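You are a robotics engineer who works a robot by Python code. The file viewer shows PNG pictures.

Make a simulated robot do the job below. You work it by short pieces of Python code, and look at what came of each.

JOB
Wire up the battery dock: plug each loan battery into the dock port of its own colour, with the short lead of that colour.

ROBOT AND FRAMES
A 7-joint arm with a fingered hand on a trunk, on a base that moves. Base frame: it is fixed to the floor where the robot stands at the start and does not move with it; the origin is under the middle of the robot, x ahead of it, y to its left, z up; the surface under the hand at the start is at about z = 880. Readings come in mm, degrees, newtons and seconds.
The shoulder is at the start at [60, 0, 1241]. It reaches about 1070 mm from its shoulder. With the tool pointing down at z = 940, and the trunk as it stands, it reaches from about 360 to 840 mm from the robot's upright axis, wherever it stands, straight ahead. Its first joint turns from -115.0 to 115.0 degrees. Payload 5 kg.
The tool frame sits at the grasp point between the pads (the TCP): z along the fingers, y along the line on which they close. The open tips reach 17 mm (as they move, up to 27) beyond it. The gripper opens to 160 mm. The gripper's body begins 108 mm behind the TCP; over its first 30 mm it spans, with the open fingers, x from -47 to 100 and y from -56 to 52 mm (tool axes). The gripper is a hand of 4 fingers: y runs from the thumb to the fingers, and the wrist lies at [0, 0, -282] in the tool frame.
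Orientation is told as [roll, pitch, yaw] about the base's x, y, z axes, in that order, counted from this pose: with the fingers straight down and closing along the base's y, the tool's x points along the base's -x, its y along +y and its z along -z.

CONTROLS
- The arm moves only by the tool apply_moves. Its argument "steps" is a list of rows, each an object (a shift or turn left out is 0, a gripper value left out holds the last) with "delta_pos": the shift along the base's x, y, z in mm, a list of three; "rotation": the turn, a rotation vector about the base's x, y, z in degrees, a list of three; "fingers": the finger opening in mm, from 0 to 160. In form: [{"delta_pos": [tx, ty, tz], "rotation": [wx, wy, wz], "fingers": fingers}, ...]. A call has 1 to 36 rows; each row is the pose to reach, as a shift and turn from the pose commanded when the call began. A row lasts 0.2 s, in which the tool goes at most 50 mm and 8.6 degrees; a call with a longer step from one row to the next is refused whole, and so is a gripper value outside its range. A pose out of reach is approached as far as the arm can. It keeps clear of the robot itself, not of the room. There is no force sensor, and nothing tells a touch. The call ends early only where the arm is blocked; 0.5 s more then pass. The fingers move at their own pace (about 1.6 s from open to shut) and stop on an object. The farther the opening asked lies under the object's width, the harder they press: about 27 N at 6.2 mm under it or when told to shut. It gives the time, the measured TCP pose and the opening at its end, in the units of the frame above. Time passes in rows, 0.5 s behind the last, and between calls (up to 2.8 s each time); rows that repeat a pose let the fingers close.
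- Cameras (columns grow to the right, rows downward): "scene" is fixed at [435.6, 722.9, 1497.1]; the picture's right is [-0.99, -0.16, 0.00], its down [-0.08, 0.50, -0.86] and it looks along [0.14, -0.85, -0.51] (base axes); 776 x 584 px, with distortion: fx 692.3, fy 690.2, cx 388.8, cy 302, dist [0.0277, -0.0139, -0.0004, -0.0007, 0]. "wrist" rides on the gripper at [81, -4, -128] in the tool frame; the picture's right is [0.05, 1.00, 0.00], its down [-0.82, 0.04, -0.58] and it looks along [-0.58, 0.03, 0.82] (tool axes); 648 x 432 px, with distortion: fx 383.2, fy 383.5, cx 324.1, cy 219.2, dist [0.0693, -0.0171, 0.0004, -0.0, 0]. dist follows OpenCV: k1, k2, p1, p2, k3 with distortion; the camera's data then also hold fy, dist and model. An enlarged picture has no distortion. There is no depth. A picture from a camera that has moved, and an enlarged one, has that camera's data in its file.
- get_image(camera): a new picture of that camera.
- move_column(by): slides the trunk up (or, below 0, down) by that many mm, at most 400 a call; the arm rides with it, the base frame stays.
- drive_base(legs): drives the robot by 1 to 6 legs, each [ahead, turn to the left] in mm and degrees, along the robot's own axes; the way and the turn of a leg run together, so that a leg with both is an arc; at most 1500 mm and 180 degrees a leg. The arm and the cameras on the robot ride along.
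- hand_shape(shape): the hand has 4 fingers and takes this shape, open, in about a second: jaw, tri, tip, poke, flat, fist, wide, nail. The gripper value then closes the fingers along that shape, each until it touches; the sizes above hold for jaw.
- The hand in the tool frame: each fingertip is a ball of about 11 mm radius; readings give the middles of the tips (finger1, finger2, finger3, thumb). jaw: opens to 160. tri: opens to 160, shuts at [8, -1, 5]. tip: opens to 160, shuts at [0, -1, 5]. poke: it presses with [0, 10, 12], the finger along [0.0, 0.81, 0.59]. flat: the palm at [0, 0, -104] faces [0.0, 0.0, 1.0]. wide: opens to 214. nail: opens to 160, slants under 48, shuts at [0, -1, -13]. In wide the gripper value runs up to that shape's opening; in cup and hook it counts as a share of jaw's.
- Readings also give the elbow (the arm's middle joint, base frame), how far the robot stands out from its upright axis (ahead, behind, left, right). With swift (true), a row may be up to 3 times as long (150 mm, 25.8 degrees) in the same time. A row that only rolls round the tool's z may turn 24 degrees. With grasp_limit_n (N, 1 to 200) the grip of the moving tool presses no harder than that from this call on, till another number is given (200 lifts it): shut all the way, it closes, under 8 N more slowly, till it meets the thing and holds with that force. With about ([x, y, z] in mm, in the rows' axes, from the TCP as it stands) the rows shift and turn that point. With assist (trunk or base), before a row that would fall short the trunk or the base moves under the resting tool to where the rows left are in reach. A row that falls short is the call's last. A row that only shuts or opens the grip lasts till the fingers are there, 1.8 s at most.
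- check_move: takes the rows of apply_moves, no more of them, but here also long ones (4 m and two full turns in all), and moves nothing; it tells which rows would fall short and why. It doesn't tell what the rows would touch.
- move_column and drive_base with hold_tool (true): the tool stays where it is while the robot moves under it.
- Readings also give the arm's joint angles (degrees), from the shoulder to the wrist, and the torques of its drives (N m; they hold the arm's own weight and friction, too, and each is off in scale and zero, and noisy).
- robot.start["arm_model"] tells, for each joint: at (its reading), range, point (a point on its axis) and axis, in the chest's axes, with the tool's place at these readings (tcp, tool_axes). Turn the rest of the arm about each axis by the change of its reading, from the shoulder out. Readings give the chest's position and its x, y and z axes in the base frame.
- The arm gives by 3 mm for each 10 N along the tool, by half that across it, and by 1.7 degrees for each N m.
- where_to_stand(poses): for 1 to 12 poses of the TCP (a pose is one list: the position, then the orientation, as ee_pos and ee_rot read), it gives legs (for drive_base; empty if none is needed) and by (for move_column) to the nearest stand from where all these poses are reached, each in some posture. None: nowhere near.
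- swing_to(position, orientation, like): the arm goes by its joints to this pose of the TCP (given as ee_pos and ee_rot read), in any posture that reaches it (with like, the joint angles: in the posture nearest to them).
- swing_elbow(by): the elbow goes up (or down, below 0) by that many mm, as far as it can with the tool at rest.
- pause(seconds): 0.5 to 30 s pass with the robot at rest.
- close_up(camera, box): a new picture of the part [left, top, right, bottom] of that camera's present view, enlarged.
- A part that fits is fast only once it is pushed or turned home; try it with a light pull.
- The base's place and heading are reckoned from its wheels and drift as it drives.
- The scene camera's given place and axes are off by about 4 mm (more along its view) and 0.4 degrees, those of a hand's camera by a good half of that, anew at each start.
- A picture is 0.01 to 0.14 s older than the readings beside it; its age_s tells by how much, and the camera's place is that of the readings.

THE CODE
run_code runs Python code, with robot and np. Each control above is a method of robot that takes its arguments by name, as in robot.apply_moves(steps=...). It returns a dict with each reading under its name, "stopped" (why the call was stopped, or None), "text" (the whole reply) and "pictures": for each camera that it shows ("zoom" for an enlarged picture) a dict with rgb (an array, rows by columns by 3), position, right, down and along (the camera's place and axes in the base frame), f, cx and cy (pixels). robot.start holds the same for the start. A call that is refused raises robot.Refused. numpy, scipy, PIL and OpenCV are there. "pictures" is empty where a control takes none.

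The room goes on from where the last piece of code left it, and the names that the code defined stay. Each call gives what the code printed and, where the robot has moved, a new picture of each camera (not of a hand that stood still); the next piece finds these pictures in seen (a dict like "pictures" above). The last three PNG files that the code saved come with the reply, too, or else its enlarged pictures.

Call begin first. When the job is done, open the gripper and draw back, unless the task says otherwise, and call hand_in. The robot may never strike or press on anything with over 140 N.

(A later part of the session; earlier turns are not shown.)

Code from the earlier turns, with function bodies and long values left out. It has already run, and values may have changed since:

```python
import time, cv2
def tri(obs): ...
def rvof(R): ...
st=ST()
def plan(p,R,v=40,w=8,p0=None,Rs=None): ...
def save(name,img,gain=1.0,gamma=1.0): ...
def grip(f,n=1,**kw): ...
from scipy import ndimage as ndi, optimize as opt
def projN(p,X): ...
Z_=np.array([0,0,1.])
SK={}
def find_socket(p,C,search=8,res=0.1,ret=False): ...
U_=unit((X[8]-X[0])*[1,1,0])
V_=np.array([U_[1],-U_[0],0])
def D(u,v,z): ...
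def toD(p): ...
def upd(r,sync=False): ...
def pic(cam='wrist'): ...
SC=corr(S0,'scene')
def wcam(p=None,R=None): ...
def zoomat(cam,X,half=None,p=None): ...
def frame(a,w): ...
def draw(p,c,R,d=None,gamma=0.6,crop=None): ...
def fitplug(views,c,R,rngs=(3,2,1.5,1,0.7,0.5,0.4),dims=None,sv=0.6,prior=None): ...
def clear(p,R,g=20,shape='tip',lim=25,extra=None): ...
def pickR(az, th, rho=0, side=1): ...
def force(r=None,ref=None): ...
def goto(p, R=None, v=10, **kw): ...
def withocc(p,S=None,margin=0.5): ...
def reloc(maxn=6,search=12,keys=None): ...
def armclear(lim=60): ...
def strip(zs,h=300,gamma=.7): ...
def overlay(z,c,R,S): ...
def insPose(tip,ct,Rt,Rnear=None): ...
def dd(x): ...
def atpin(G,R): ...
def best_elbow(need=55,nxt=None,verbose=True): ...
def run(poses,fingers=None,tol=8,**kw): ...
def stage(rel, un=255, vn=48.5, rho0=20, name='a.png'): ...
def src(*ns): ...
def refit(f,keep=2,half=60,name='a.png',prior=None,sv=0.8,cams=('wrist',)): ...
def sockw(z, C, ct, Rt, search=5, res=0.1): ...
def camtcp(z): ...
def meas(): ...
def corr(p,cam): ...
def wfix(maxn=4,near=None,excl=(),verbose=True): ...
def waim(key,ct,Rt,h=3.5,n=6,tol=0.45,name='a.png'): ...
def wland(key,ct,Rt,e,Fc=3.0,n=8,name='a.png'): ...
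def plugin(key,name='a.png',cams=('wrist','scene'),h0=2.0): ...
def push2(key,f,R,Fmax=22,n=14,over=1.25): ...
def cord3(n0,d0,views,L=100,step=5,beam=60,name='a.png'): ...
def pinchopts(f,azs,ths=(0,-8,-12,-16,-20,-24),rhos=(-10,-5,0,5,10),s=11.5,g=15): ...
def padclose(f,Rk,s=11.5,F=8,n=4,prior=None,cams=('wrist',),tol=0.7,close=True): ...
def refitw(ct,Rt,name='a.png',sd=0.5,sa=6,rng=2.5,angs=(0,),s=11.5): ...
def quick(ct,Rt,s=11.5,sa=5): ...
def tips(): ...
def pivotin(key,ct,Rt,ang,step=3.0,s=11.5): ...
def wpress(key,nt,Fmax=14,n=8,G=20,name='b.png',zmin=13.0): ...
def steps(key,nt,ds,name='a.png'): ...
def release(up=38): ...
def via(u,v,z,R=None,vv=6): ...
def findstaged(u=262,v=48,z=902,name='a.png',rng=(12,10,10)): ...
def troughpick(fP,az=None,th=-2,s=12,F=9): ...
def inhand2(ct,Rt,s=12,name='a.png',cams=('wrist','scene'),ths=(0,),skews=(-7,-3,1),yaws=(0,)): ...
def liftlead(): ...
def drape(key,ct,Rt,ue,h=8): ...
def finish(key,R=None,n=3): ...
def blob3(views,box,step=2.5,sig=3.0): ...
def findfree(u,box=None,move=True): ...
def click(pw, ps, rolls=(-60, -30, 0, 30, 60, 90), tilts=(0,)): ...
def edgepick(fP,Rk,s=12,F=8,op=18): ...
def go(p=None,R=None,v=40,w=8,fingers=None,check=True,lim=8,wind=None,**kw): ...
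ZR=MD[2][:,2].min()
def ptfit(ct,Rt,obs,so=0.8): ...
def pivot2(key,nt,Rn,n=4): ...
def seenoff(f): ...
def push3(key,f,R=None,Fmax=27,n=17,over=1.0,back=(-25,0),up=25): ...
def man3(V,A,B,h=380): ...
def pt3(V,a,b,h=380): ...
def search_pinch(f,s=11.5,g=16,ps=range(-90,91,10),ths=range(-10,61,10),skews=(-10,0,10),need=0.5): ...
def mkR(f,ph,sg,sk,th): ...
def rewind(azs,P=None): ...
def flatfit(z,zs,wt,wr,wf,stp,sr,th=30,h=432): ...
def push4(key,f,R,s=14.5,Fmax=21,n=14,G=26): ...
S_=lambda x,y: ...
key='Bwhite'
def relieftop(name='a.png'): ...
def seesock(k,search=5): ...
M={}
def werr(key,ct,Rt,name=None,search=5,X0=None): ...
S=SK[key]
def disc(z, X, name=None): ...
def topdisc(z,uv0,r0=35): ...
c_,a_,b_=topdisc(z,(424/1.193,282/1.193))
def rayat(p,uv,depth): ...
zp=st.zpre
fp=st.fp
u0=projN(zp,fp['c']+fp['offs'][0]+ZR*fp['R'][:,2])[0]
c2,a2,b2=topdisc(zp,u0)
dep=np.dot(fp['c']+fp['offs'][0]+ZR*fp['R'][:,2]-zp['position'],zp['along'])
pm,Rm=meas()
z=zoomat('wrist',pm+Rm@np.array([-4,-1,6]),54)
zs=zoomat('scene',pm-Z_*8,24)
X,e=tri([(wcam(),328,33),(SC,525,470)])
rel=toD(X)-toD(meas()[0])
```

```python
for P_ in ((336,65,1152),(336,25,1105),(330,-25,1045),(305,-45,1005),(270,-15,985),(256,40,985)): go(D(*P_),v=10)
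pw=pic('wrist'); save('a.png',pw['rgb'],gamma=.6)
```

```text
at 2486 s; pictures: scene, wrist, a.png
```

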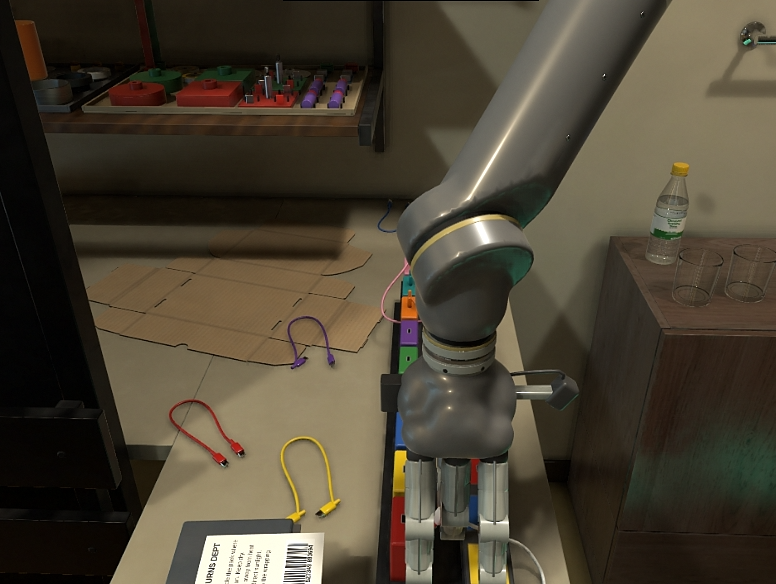

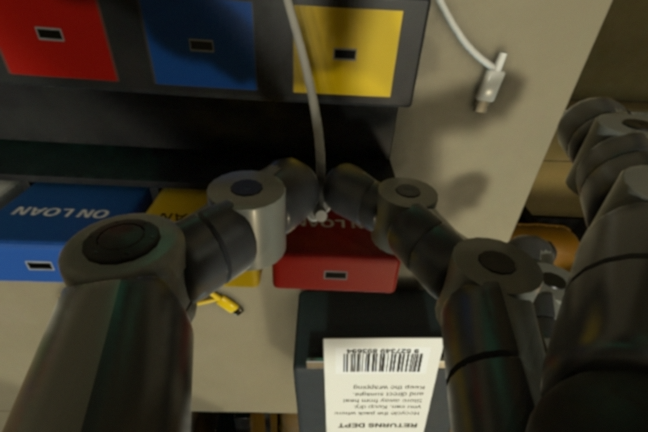

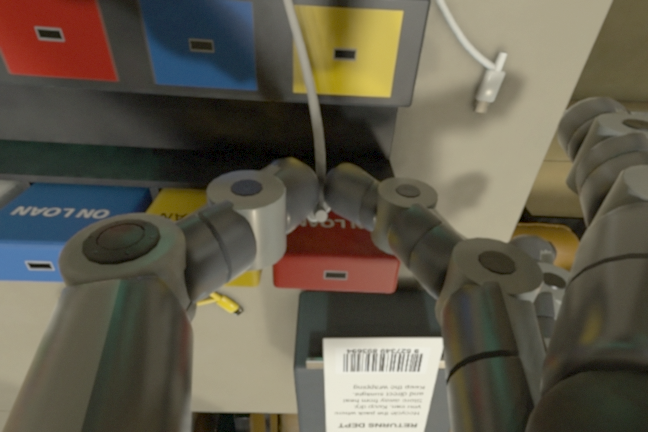

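```python
Rk=pickR(187,0,0); G=D(256,41,918); print(clear(atpin(G,Rk),Rk,18,'tip',10))
goto(atpin(G+Z_*20,Rk),Rk,v=10,check=False); goto(atpin(G,Rk),Rk,v=5,check=False); z1=zoomat('wrist',G,60)
grip(18,3); z2=zoomat('wrist',G,60); run(plan(st.p+Z_*45,st.R,v=8)); z3=zoomat('wrist',G,60)
save('a.png',strip([z1,z2,z3],300),gamma=.6)
```

```text
[(3.0, 'thumb', 'dock'), (4.6, 'finger', 'dock')]
at 2492 s; pictures: scene, wrist, a.png
```

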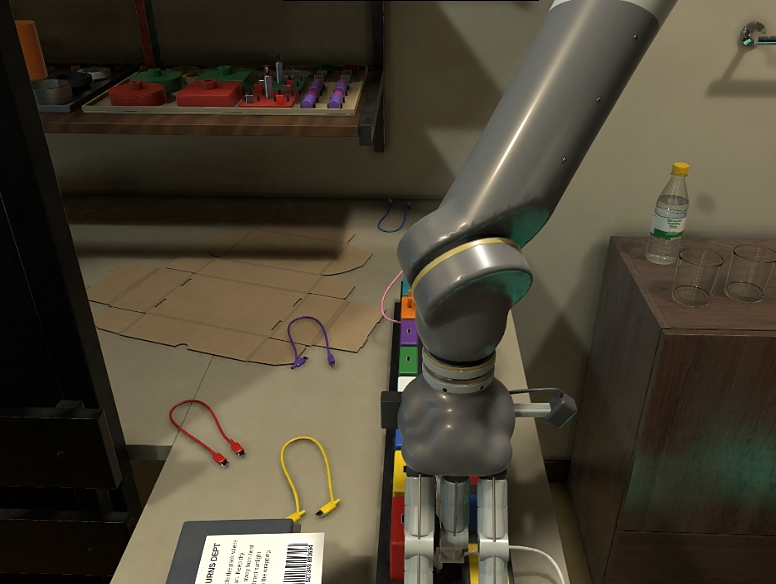

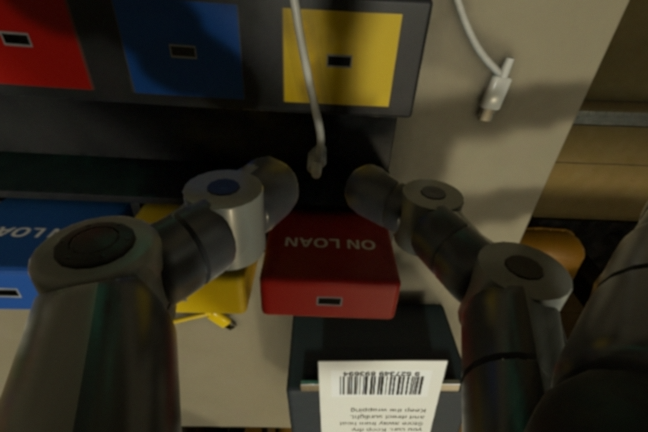

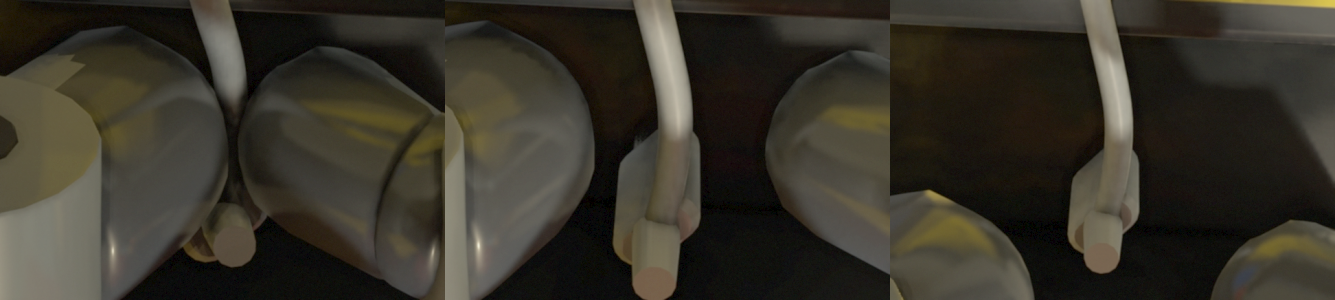

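```python
run(plan(st.p+Z_*50,st.R,v=15)); go(D(235,-50,1020),pickR(130,0,15),v=20,w=6); go(D(235,-60,990),pickR(100,0,22),v=20,w=6); reloc()
fP=findstaged(u=256,v=47,z=900,rng=(8,8,8))
```

```text
reloc ['Pwhite', 'Ppurple', 'Pgreen', 'Pyellow', 'Byellow', 'Bred'] [-0.53  0.71  0.07 -0.03  0.05 -0.05] res 0.9 ok True
plug c [256.5   49.03 906.57] a [ 0. -0. -1.] w [ 0.71 -0.71  0.  ] score 0.61 offs [-0.27 -0.13  0.04]
at 2497 s; pictures: scene, wrist, a.png
```

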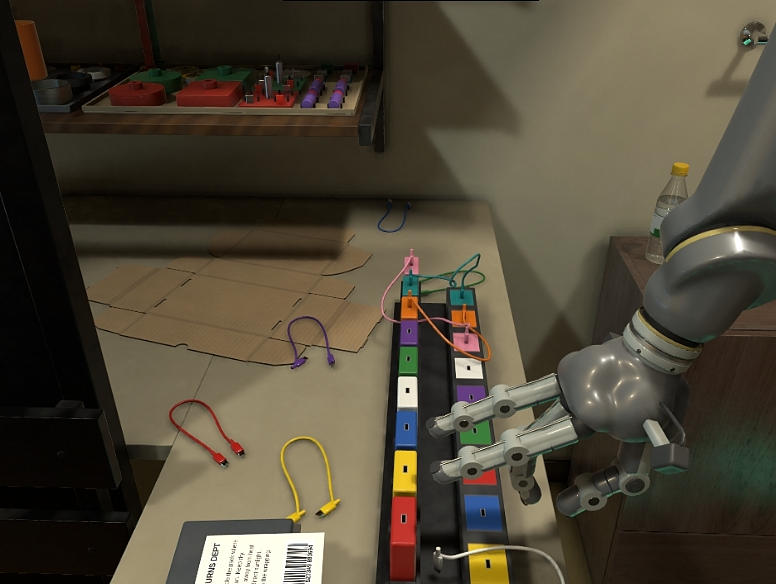

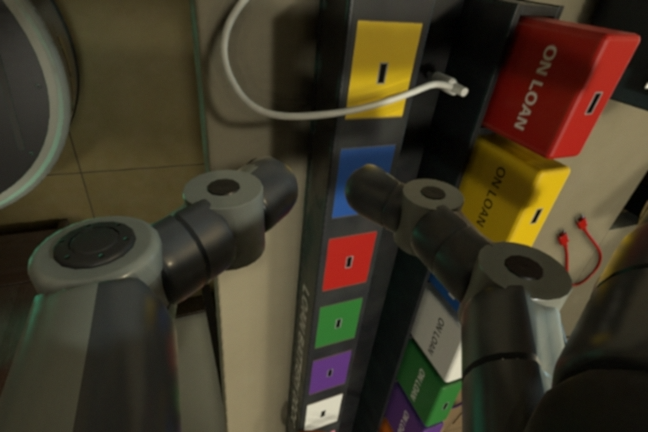

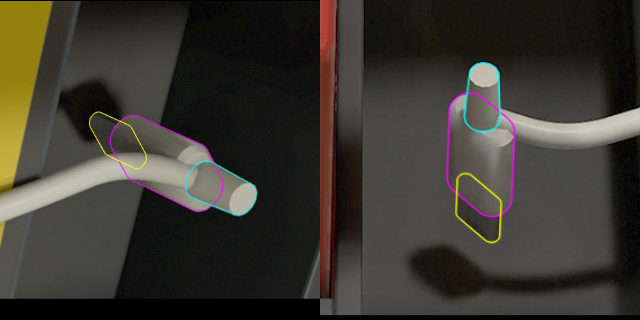

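```python
G=fP['c']-11.5*fP['R'][:,2]
for az in (165,170,175,180,187,200,205):
    for th in (0,-4,-8):
        Rk=pickR(az,th,0); print(az,th,clear(atpin(G,Rk),Rk,15,'tip',6)[:3])
```

```text
165 0 [(-7.0, 'finger', 'bats'), (-6.8, 'finger', 'rack'), (3.1, 'thumb', 'dock')]
165 -4 [(-6.0, 'finger', 'rack'), (-4.6, 'finger', 'bats'), (2.7, 'thumb', 'dock')]
165 -8 [(-5.2, 'finger', 'rack'), (-2.6, 'finger', 'bats'), (2.3, 'thumb', 'dock')]
170 0 [(-4.2, 'finger', 'rack'), (-3.2, 'finger', 'bats'), (4.9, 'thumb', 'dock')]
170 -4 [(-3.3, 'finger', 'rack'), (-1.0, 'finger', 'bats'), (4.4, 'thumb', 'dock')]
170 -8 [(-2.4, 'finger', 'rack'), (0.8, 'finger', 'bats'), (4.0, 'thumb', 'dock')]
175 0 [(-1.5, 'finger', 'rack'), (0.6, 'finger', 'bats')]
175 -4 [(-0.5, 'finger', 'rack'), (2.6, 'finger', 'bats')]
175 -8 [(0.4, 'finger', 'rack'), (4.0, 'finger', 'bats'), (5.7, 'thumb', 'dock')]
180 0 [(1.4, 'finger', 'rack'), (4.3, 'finger', 'bats')]
180 -4 [(2.3, 'finger', 'rack')]
180 -8 [(3.3, 'finger', 'rack')]
187 0 [(4.5, 'thumb', 'rack'), (5.4, 'finger', 'rack')]
187 -4 [(5.0, 'thumb', 'rack')]
187 -8 [(5.1, 'thumb', 'rack')]
200 0 [(-6.0, 'thumb', 'bats'), (-1.1, 'thumb', 'rack')]
200 -4 [(-2.2, 'thumb', 'bats'), (-0.2, 'thumb', 'rack')]
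200 -8 [(0.6, 'thumb', 'rack'), (1.7, 'thumb', 'bats'), (5.4, 'finger', 'dock')]
205 0 [(-10.7, 'thumb', 'bats'), (-3.2, 'thumb', 'rack'), (4.4, 'finger', 'dock')]
205 -4 [(-6.9, 'thumb', 'bats'), (-2.4, 'thumb', 'rack'), (3.8, 'finger', 'dock')]
205 -8 [(-3.2, 'thumb', 'bats'), (-1.5, 'thumb', 'rack'), (3.2, 'finger', 'dock')]
at 2497 s; pictures: none, as the robot has not moved
```

```python
def troughpick2(fP,Rk,s=11.5,F=9,op=16):
    G=fP['c']-s*fP['R'][:,2]; print(clear(atpin(G,Rk),Rk,op,'tip',8))
    if st.last['shape']!='tip':
        go(D(242,-40,1060),v=20); upd(robot.hand_shape(shape='tip')); grip(op,1)
    go(D(*toD(st.p)[:2],max(st.p[2],1040)),v=20); go(D(250,30,1060),Rk,v=20,w=7,fingers=op)
    goto(atpin(G+Z_*75,Rk),Rk,v=20,lim=1); goto(atpin(G+Z_*30,Rk),Rk,v=12,check=False); f=refit(fP,prior=None,name=None)
    G=f['c']+f['offs'][0]-s*f['R'][:,2]; goto(atpin(G+Z_*8,Rk),Rk,v=8,check=False); f=refit(f,name=None)
    ct,Rt=padclose(f,Rk,s=s,F=F); z=zoomat('wrist',G,54)
    run(plan(st.p+Z_*20,st.R,v=6)); st.keep=None; z2=zoomat('wrist',G+Z_*20,54)
    save('b.png',strip([st.zpre,z,z2],300),gamma=.6); return ct,Rt
ct,Rt=troughpick2(fP,pickR(178,-4,0))
```

```text
[(1.1, 'finger', 'rack'), (4.7, 'finger', 'bats'), (7.2, 'thumb', 'dock'), (8.0, 'thumb', 'rack')]
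refit c [256.59  48.95 906.84] as seen now [256.35  49.65 907.43] a [ 0.   -0.01 -1.  ] w [ 0.7  -0.71  0.01] score 0.61
refit c [256.51  48.96 906.59] as seen now [256.33  48.32 906.26] a [ 0.   -0.01 -1.  ] w [ 0.7  -0.72  0.01] score 0.61
  pinch error (tool) [1.47 0.37 8.02]
refit c [256.54  48.92 906.71] as seen now [256.04  48.62 906.7 ] a [ 0.   -0.01 -1.  ] w [ 0.7  -0.71  0.01] score 0.61
  pinch error (tool) [-1.2   0.18  1.87]
refit c [256.49  48.92 906.62] as seen now [255.8   48.1  906.27] a [ 0.   -0.01 -1.  ] w [ 0.7  -0.71  0.01] score 0.61
  pinch error (tool) [-0.3  -0.34  0.4 ]
gap 2.8 [[29.5, 116.3, -7.1], [0.7, 9.9, 5.9], [-30.2, 115.5, -7.9], [-0.4, -13.3, 4.2]]
at 2508 s; pictures: scene, wrist, b.png
```

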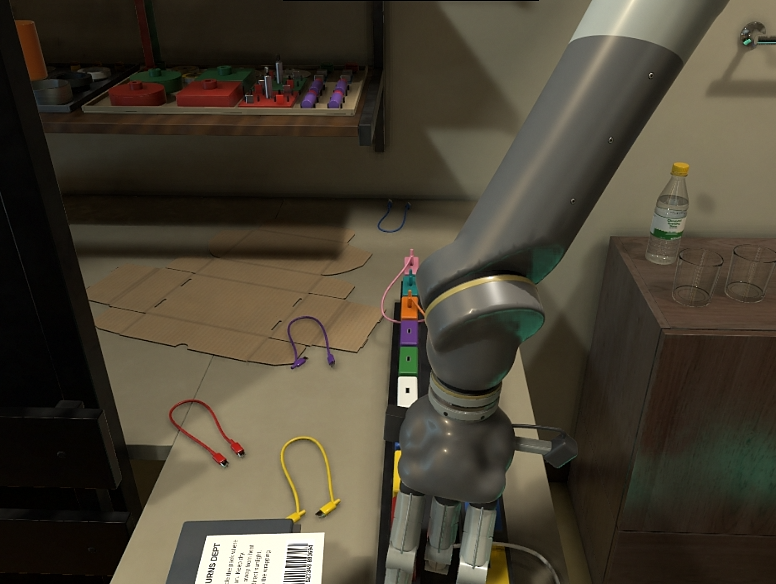

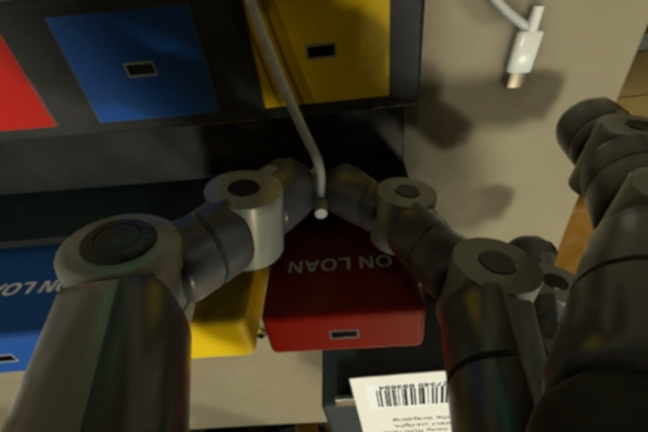

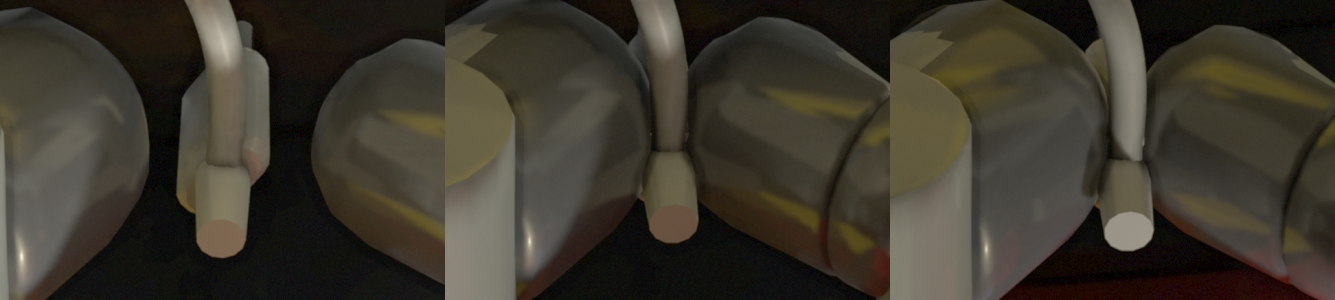

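```python
run(plan(st.p+Z_*70,st.R,v=10)); go(D(250,0,1130),v=14,check=False); go(D(150,-20,1200),pickR(170,0,0),v=14,w=5); upd(robot.pause(seconds=1))
def twoview(half=40,hs=20):
    pm,Rm=meas(); X=pm+Rm@np.array([2,-1,10]); return dict(z=zoomat('wrist',X,half),zs=zoomat('scene',X,hs),pm=pm,Rm=Rm)
A1=twoview()
go(D(60,-40,1230),pickR(100,0,0),v=14,w=5); upd(robot.pause(seconds=1.5)); A2=twoview(); print(st.last['finger_gap'])
save('a.png',strip([A1['z'],A1['zs']],432),gamma=.6); save('b.png',strip([A2['z'],A2['zs']],432),gamma=.6)
```

```text
2.7
at 2525 s; pictures: scene, wrist, a.png, b.png
```

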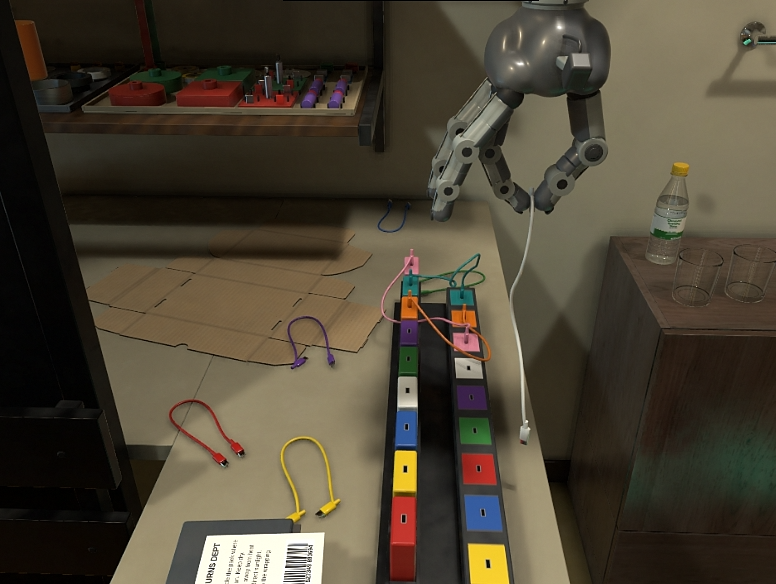

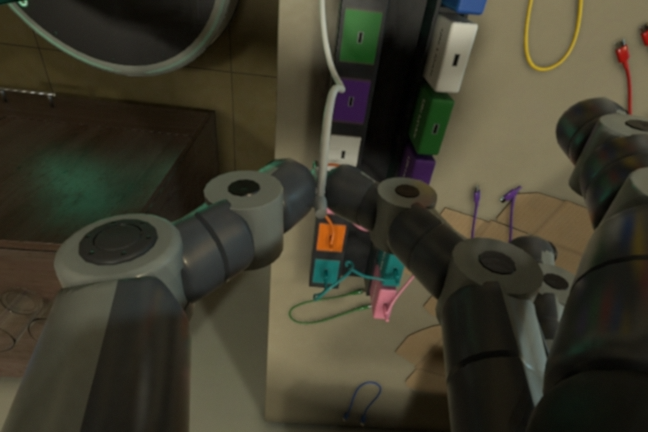

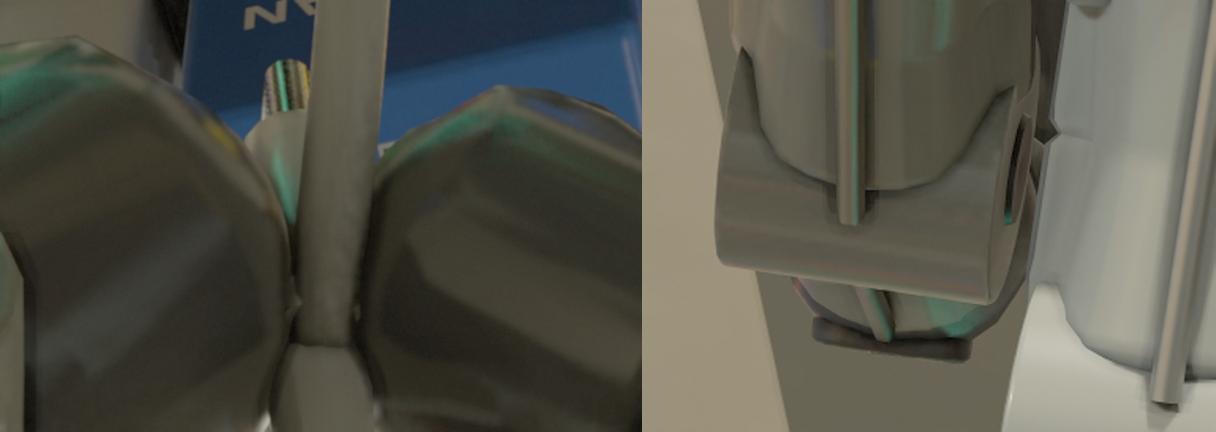

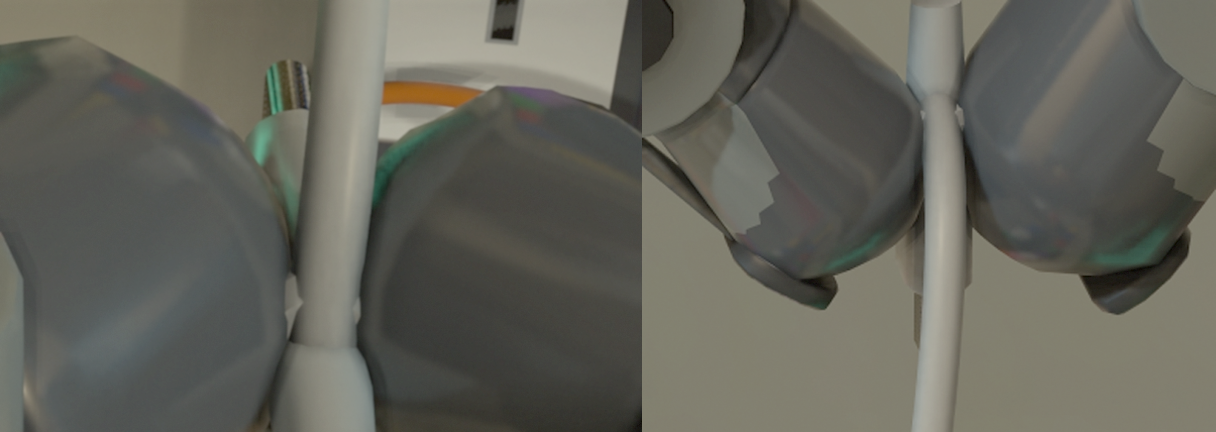

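```python
go(D(60,-40,1230),pickR(128,0,0),v=14,w=5); upd(robot.pause(seconds=1.5)); pm,Rm=meas()
z=zoomat('wrist',pm+Rm@np.array([1,-1,6]),46); zs=zoomat('scene',pm+Rm@np.array([1,-1,7]),22); save('a.png',strip([z,zs],520),gamma=.6); print(z['rgb'].shape,zs['rgb'].shape)
```

```text
(436, 648, 3) (584, 776, 3)
at 2529 s; pictures: scene, wrist, a.png
```

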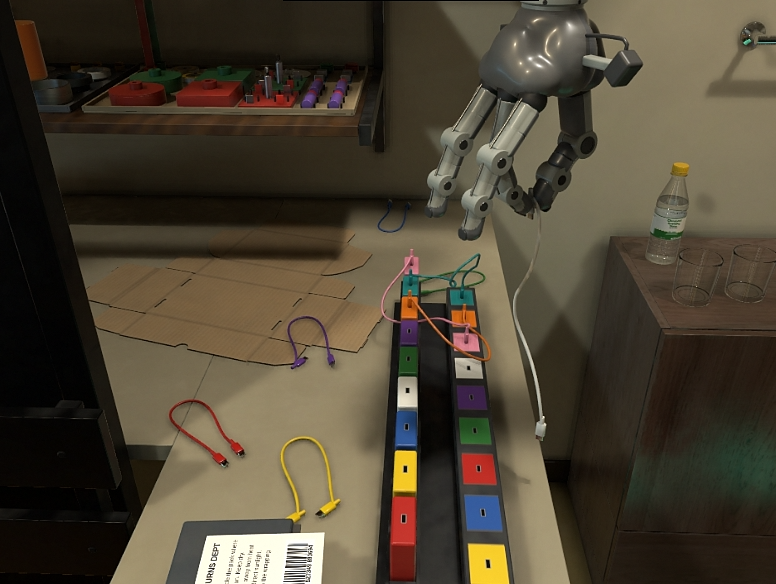

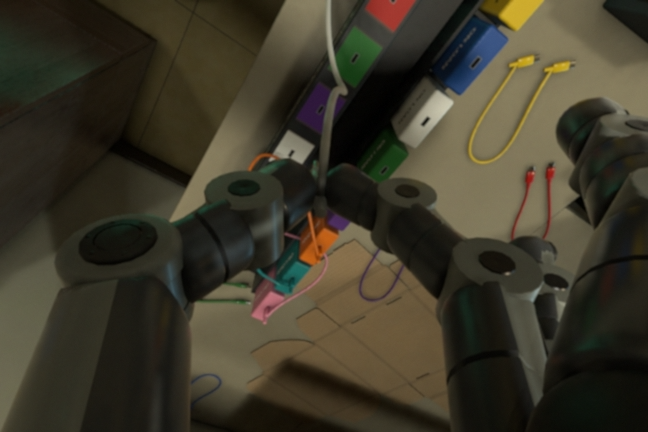

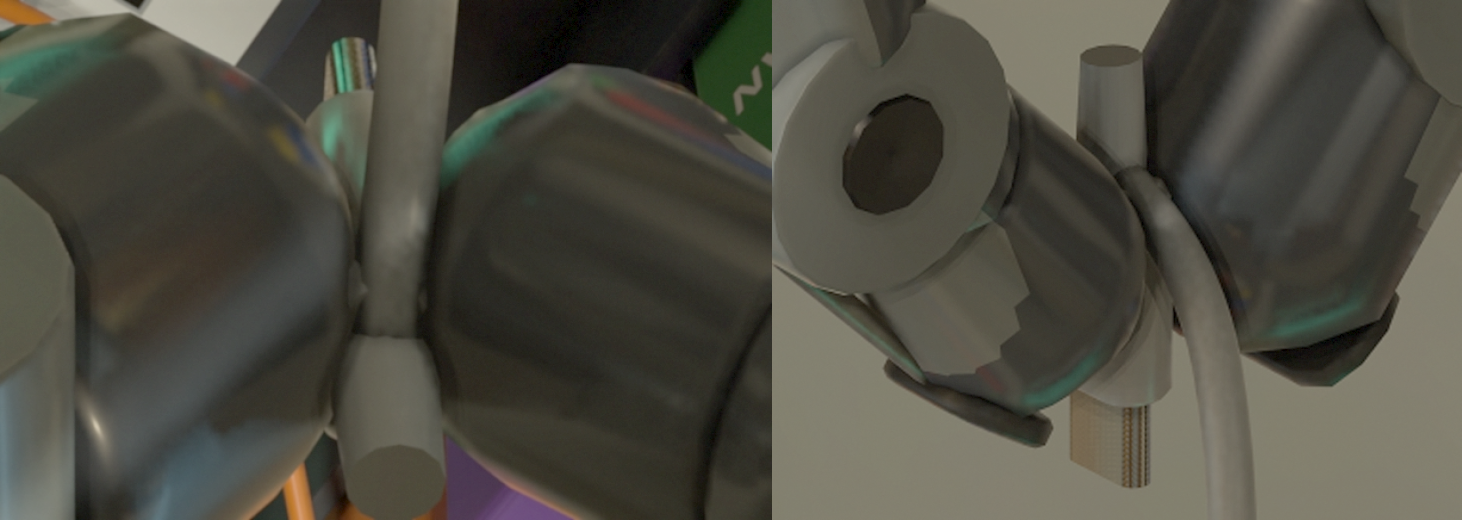

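```python
def fit2(z,zs,ct,Rt,name='a.png',sv=0.9):
    pm,Rm=meas(); V=[dict(z),dict(zs)]; V[0]['sv']=0.01; V[1]['sv']=sv; V=[withocc(p,margin=0) for p in V]
    f=fitplug(V,pm+Rm@ct,Rm@Rt,rngs=(.8,.6,.5,.4),prior=lambda c,R: np.r_[rvof(R@(Rm@Rt).T)/5]); ct=Rm.T@(f['c']-pm); Rt=Rm.T@f['R']; a=Rt[:,2]
    print('in hand',ct,'theta %.1f skew %.1f'%(np.degrees(np.arctan2(a[0],a[2])),np.degrees(np.arcsin(a[1]))),'w',Rt[:,0],'score %.2f'%f['score'],f['offs'][-1],'pads',Rt.T@(np.array([0,-1.5,5])-ct))
    save(name,np.hstack([draw(p,f['c']+o,f['R'],crop=22) for p,o in zip(V,f['offs'])])); return ct,Rt
kw=436/520; k=584/520; S_=lambda x,y:(np.array([x-772.8,y]))*k
obs=[(z,[0,0,ZR],np.array([394,483])*kw),(z,[3.9,0,7.1],np.array([350,40])*kw),(zs,[0,0,ZR],S_(1111,55)),(zs,[3.2,0,7.2],S_(1134,483)),(zs,[-3.6,0,7.2],S_(1077,455))]
ct,Rt=ptfit(np.array([1,-2,17.]),frame(np.array([0.05,-0.05,1.]),[1.,0,0]),obs,so=1.0)
ct,Rt=fit2(z,zs,ct,Rt)
```

```text
in hand [-0.52 -2.55 16.94] theta 3.1 skew -4.5 w [ 1.   -0.   -0.05] res [-0.06 -0.05  0.09  0.05 -0.07  0.05  0.06 -0.06  0.02 -0.01] [ 0.35  0.31 -0.52]
in hand [-1.29 -2.8  18.64] theta 3.1 skew -4.0 w [ 1.    0.07 -0.05] score 0.48 [-0.18 -0.18  0.39] pads [  2.05   0.21 -13.6 ]
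at 2529 s; pictures: a.png
```

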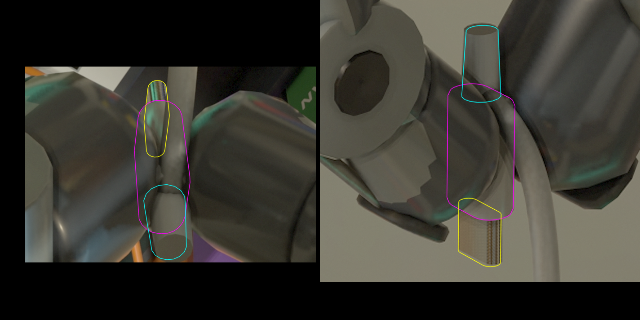

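```python
ct=np.array([-0.9,-2.68,17.8])
def drape(key,ct,Rt,ue,h=8,az=187):
    pI,RI=insPose(SK[key]+Z_*h,ct,Rt,pickR(az,0,0)); ub=toD(SK[key])[0]; print(dd(RI[:,1]),dd(RI[:,2]),clear(pI-Z_*(h+3),RI,7,'tip',12))
    go(D((60+ue)/2,-130,1225),pickR((az+115)/2,0,0),v=16,w=5); go(D(ue,-170,1210),RI,v=16,w=5); upd(robot.pause(seconds=1))
    go(D(ue,-165,1070),v=14); go(D(ue,-90,1060),v=10); go(D((ue+ub)/2,20,1050),v=10)
    goto(pI+Z_*14,RI,v=8); goto(pI,RI,v=5,check=False)
drape(key,ct,Rt,25,h=9,az=97); print(st.last['finger_gap'])
pm,Rm=meas(); z=zoomat('wrist',pm+Rm@np.array([1,-1,14]),54); zs=zoomat('scene',pm+Rm@np.array([1,-1,14]),24)
save('a.png',strip([dict(rgb=draw(z,pm+Rm@ct,Rm@Rt)),dict(rgb=draw(zs,pm+Rm@ct,Rm@Rt))],480))
```

```text
[0.07 1.   0.07] [-0.05  0.07 -1.  ] [(5.0, 'thumb', 'bats'), (6.8, 'finger', 'bats')]
2.7
at 2551 s; pictures: scene, wrist, a.png
```

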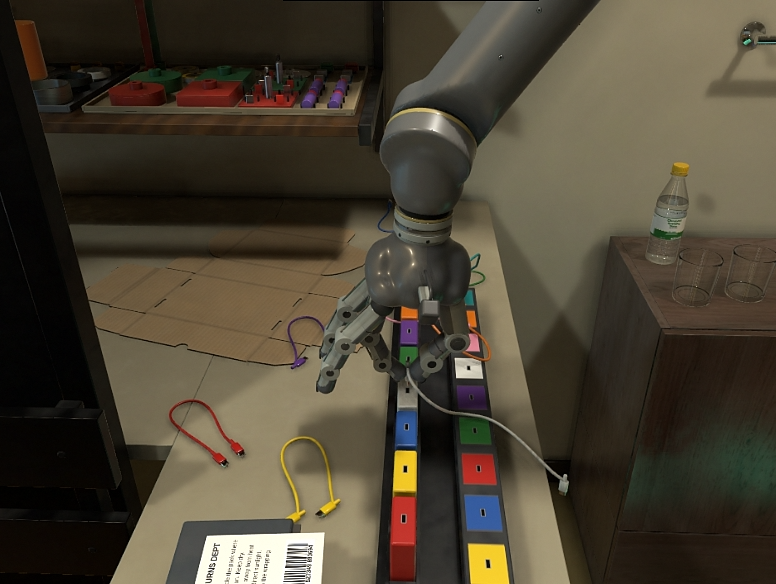

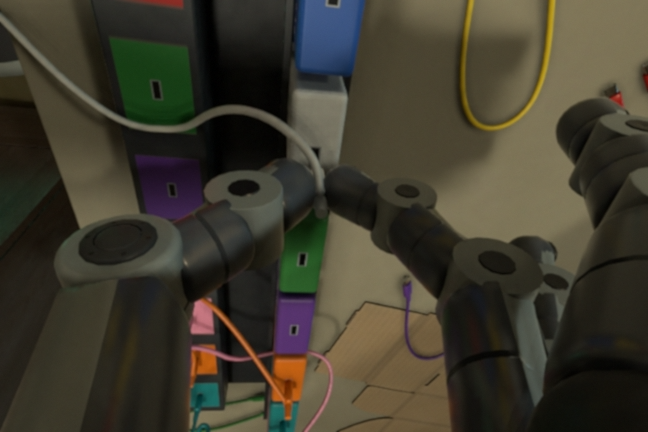

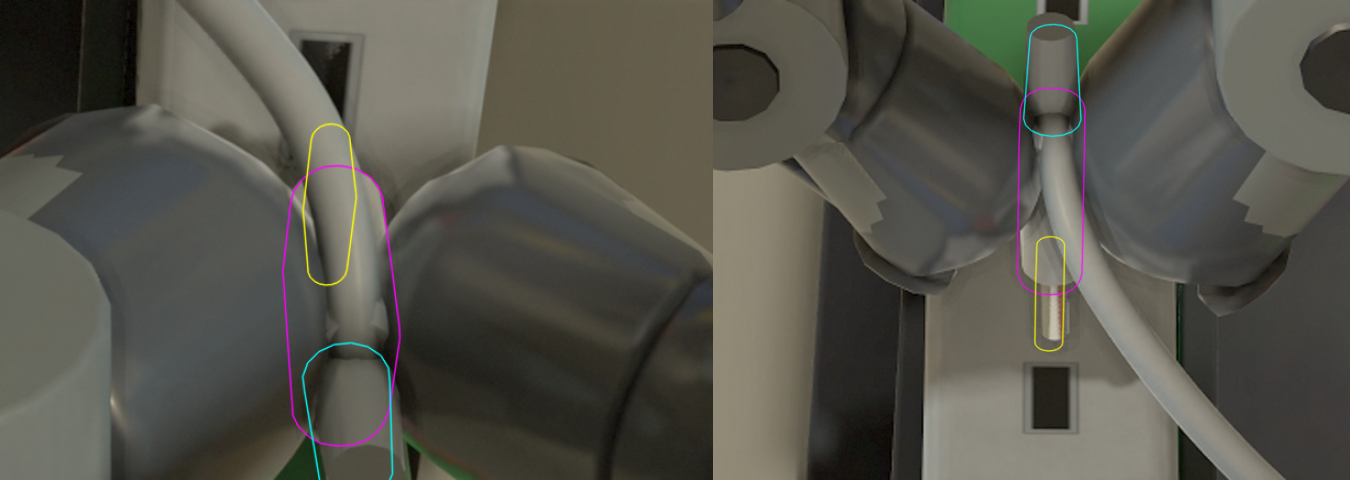

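```python
e=waim(key,ct,Rt,h=3.5,n=5,name=None)
def both(name='a.png',h=440):
    pm,Rm=meas(); zs=zoomat('scene',SK[key]+Z_*8,16); save(name,strip([dict(rgb=st.ov),dict(rgb=255*(zs['rgb']/255.)**.6)],h)); return zs
zs=both()
```

```text
aim [-0.83  0.14  5.1 ] 1.6
  aim [ 0.61 -0.99 -0.39] 0.6
  aim [-1.91  1.05 -0.05] 0.4
  aim [ 1.64 -0.89  0.01] 0.4
  aim [0.24 0.18 0.23] 0.5
at 2553 s; pictures: scene, wrist, a.png
```

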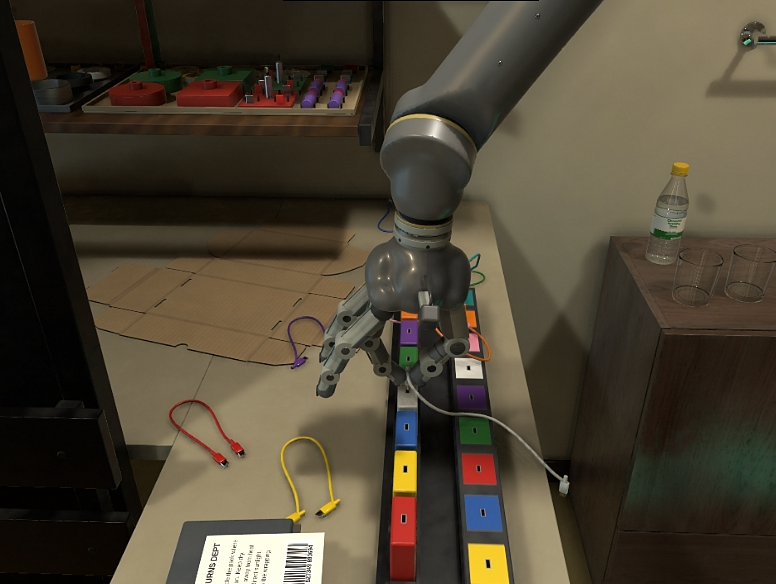

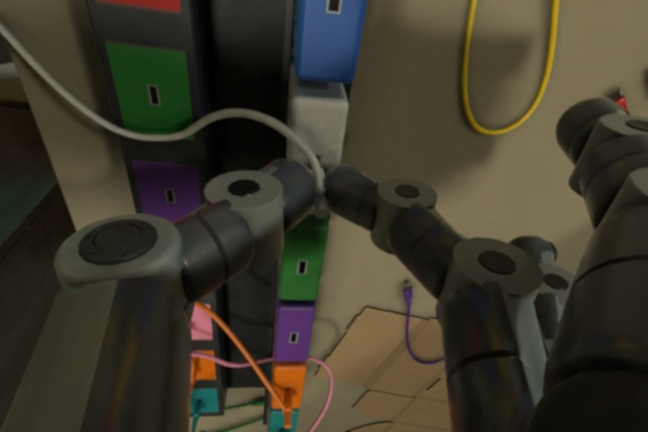

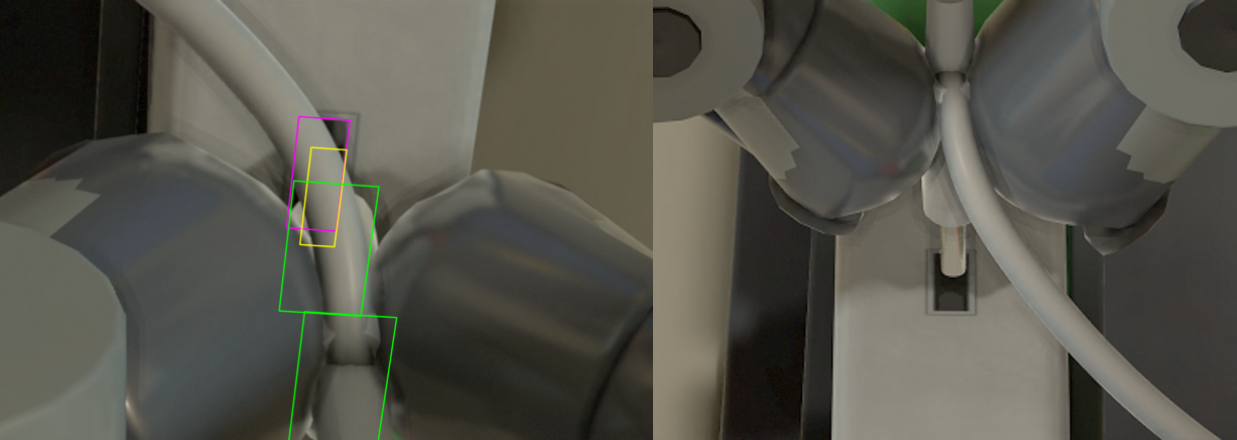

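```python
st.nb={k_:(M['Bwhite']-SK['Bwhite'])-(M[k_]-SK[k_]) for k_ in ('Bgreen','Bblue')}
e,s,X=werr(key,ct,Rt); print(dd(e),s)
e=wland(key,ct,Rt,e-Z_*e[2],Fc=2.5,name=None); zs=both()
```

```text
[-0.12  0.16  3.73] 3.262805223464966
  land [-0.44  0.23  1.8 ] F [-0.3  0.5 -0.9] 3.3
  land [-0.36  0.3   2.  ] F [-0.2  1.2 -2. ] 3.3
  land [-0.94  0.61 -0.9 ] F [-0.1  0.4 -0.7] 3.3
  land [ 0.51  0.58 -1.36] F [-0.3  0.4 -1. ] 3.5
  land [ 1.16 -0.26 -0.88] F [-0.3  2.1 -0.9] 3.6
  land [-0.6   0.18 -2.31] F [0.3 0.4 2.1] 3.4
  land [-0.69 -0.39 -2.72] F [-0.2  2.9  2.7] 3.4
at 2557 s; pictures: scene, wrist, a.png
```

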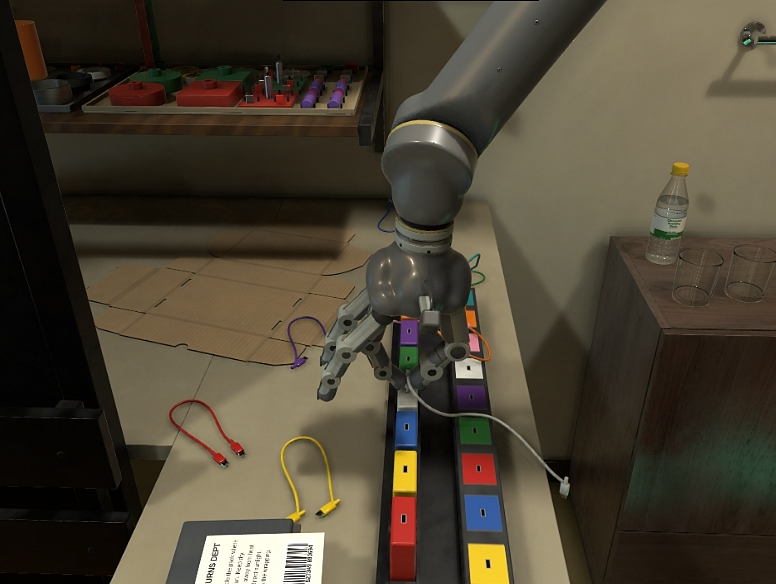

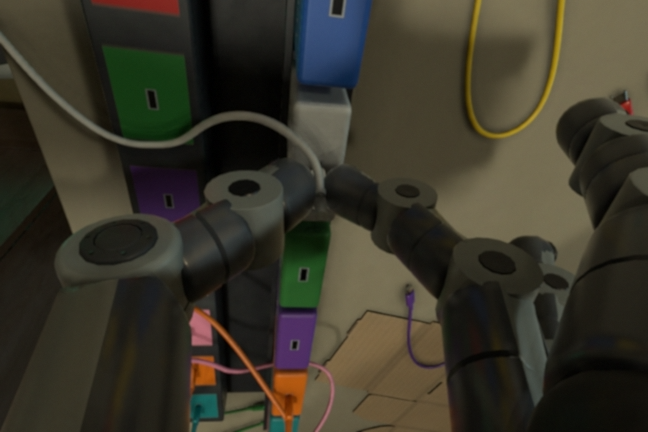

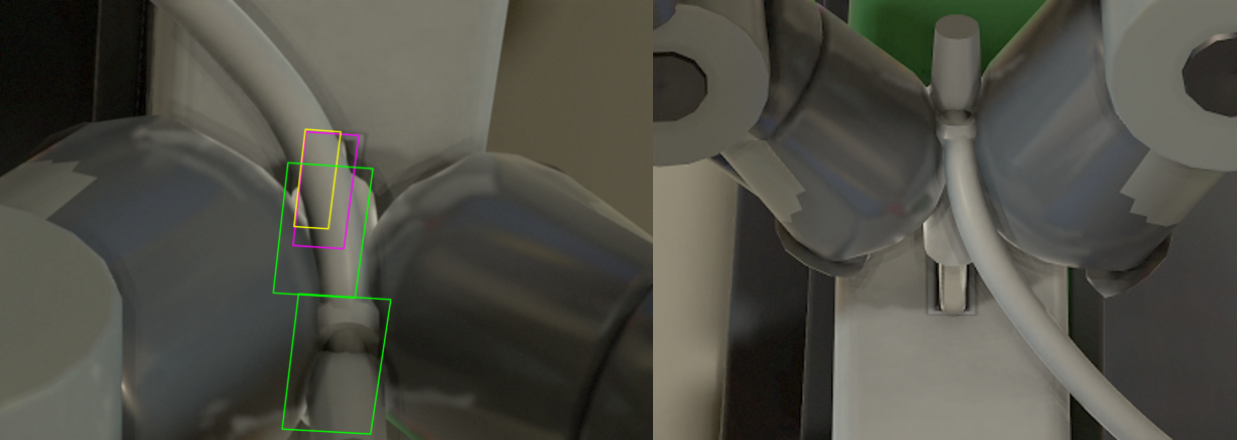

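```python
def sz(half=10):
    zs=zoomat('scene',SK[key]+Z_*4,half); return (255*(zs['rgb'][:,220:556]/255.)**.6)
ims=[sz()]
for d in ((-0.8,0,0.3),(-0.8,0,0),(0,0,-1.0)):
    run([(st.p+d[0]*U_+d[1]*V_+d[2]*Z_,st.R)],tol=14); F=force(ref=st.ref); e,s,X=werr(key,ct,Rt); print(dd(e).round(1),dd(F).round(1)); ims.append(sz())
save('a.png',np.hstack(ims))
```

```text
[-0.7 -0.5 -2.7] [-0.2  2.6  2.9]
[-2.  -0.1 -2.6] [0.9 0.8 3.9]
[-1.8 -0.1 -2.5] [0.6 1.4 3.1]
at 2558 s; pictures: scene, wrist, a.png
```

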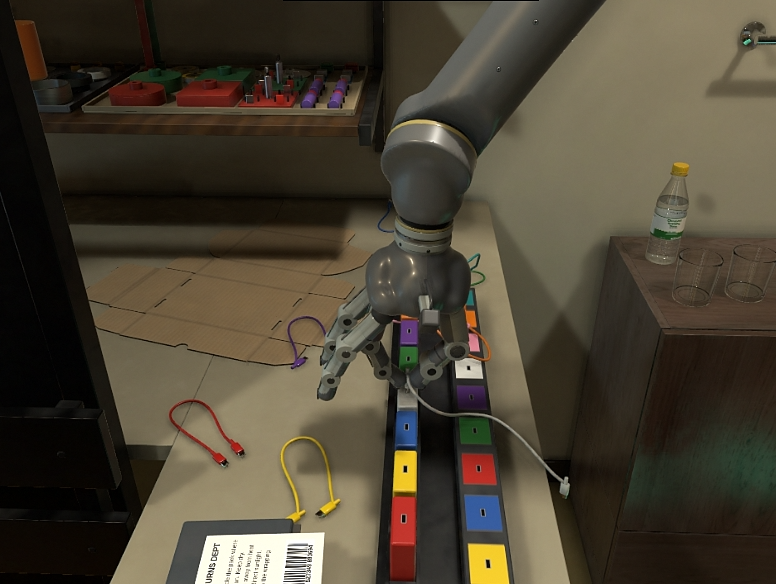

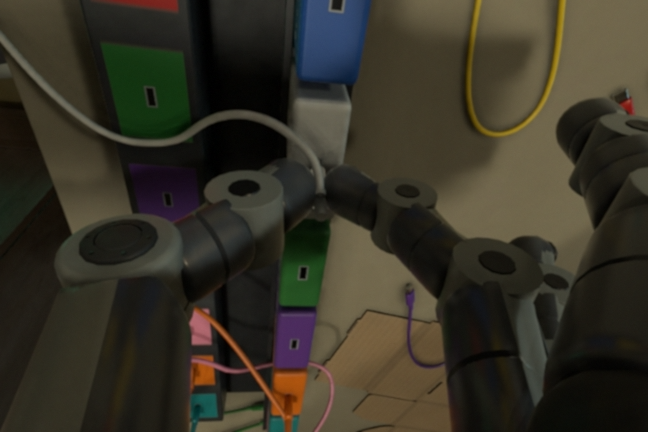

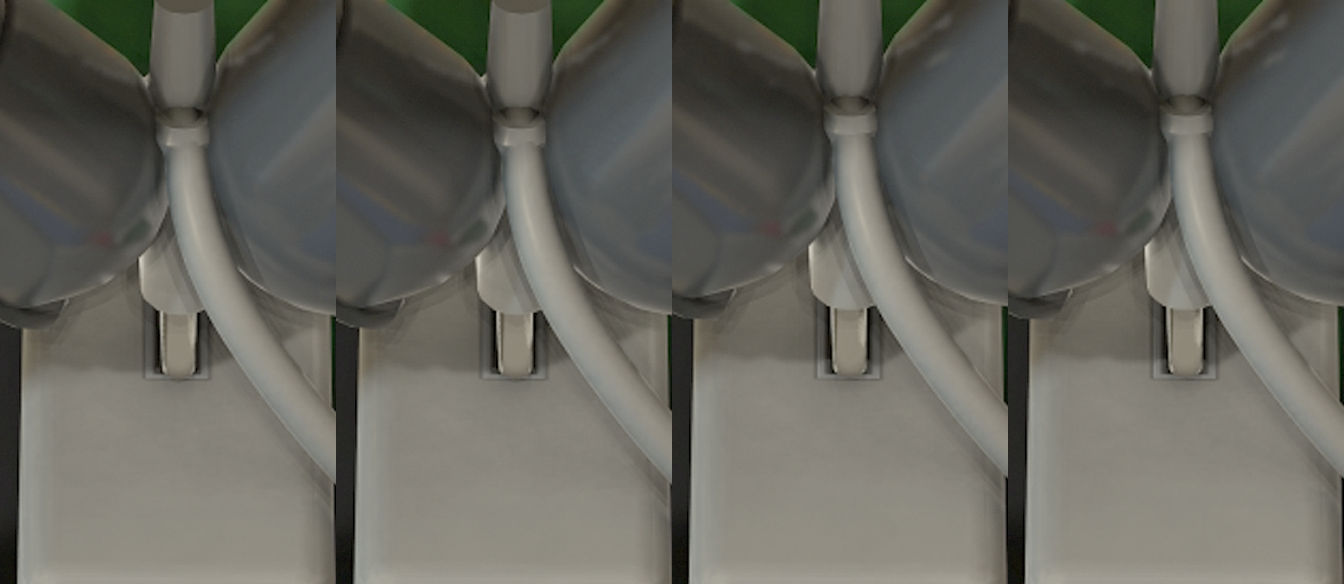

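```python
pm,Rm=meas(); z=zoomat('wrist',pm+Rm@np.array([0,-1,5]),54); zs=zoomat('scene',SK[key]+Z_*15,20)
x,n=wfix(3,verbose=False); print(x)
save('b.png',strip([z,zs],520),gamma=.6)
c2,R2=fit2(z,zs,ct,Rt); print('tip',dd(pm+Rm@(c2+7.2*R2[:,2])-SK[key]),'axis',dd(Rm@R2[:,2]),'w',dd(Rm@R2[:,0]))
```

```text
[ 0.28 -0.21 -0.1  -0.16  0.11  0.11]
in hand [ 1.62 -2.56 14.76] theta 6.1 skew -1.4 w [ 0.99  0.13 -0.1 ] score 0.31 [ 0.13  0.19 -0.17] pads [-0.47  0.88 -9.9 ]
tip [ 1.79 -0.25  0.38] axis [ 0.05  0.04 -1.  ] w [1.   0.06 0.06]
at 2558 s; pictures: b.png, a.png
```

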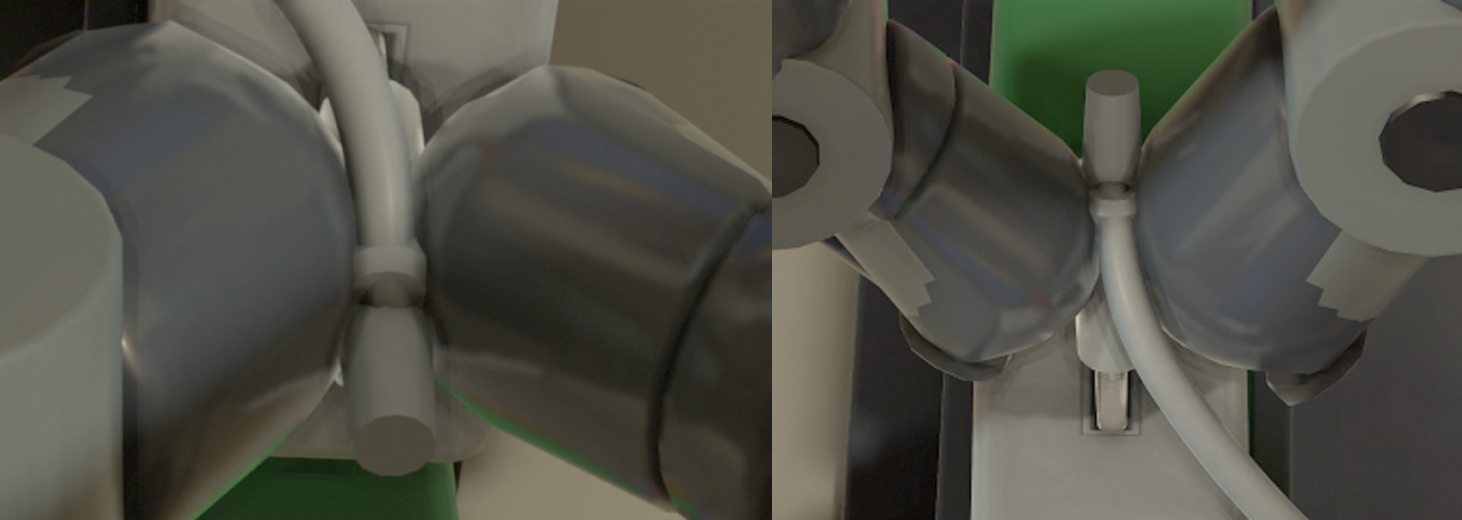

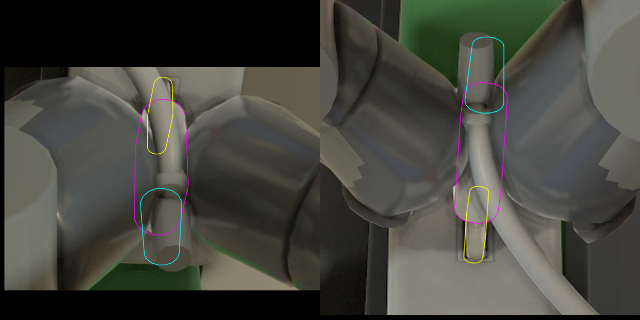

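```python
obs=[(z,[0,0,ZR],np.array([393,445])*kw),(z,[5.3,0,-0.2],np.array([372,80])*kw),(zs,[0,0,ZR],S_(1112,82)),(zs,[5.3,0,-0.2],S_(1108,371))]
Xs,s,_=find_socket(zs,SK['Bgreen'],4) if False else (None,0,0)
c2,R2=ptfit(ct,Rt,obs,so=0.6); print('tip',dd(pm+Rm@(c2+7.2*R2[:,2])-SK[key]),'axis',dd(Rm@R2[:,2]),'w',dd(Rm@R2[:,0]))
save('a.png',strip([overlay(z,pm+Rm@c2,Rm@R2,SK[key]),overlay(zs,pm+Rm@c2,Rm@R2,SK[key])],520))
```

```text
in hand [ 0.57 -2.43 16.22] theta 8.4 skew -4.3 w [ 0.99  0.07 -0.14] res [-0.09  0.03  0.12 -0.01 -0.1   0.09  0.12 -0.07] [ 0.34 -0.13  0.3 ]
tip [ 0.94 -0.31 -0.99] axis [ 0.09 -0.01 -1.  ] w [ 1.   -0.    0.09]
at 2558 s; pictures: a.png
```

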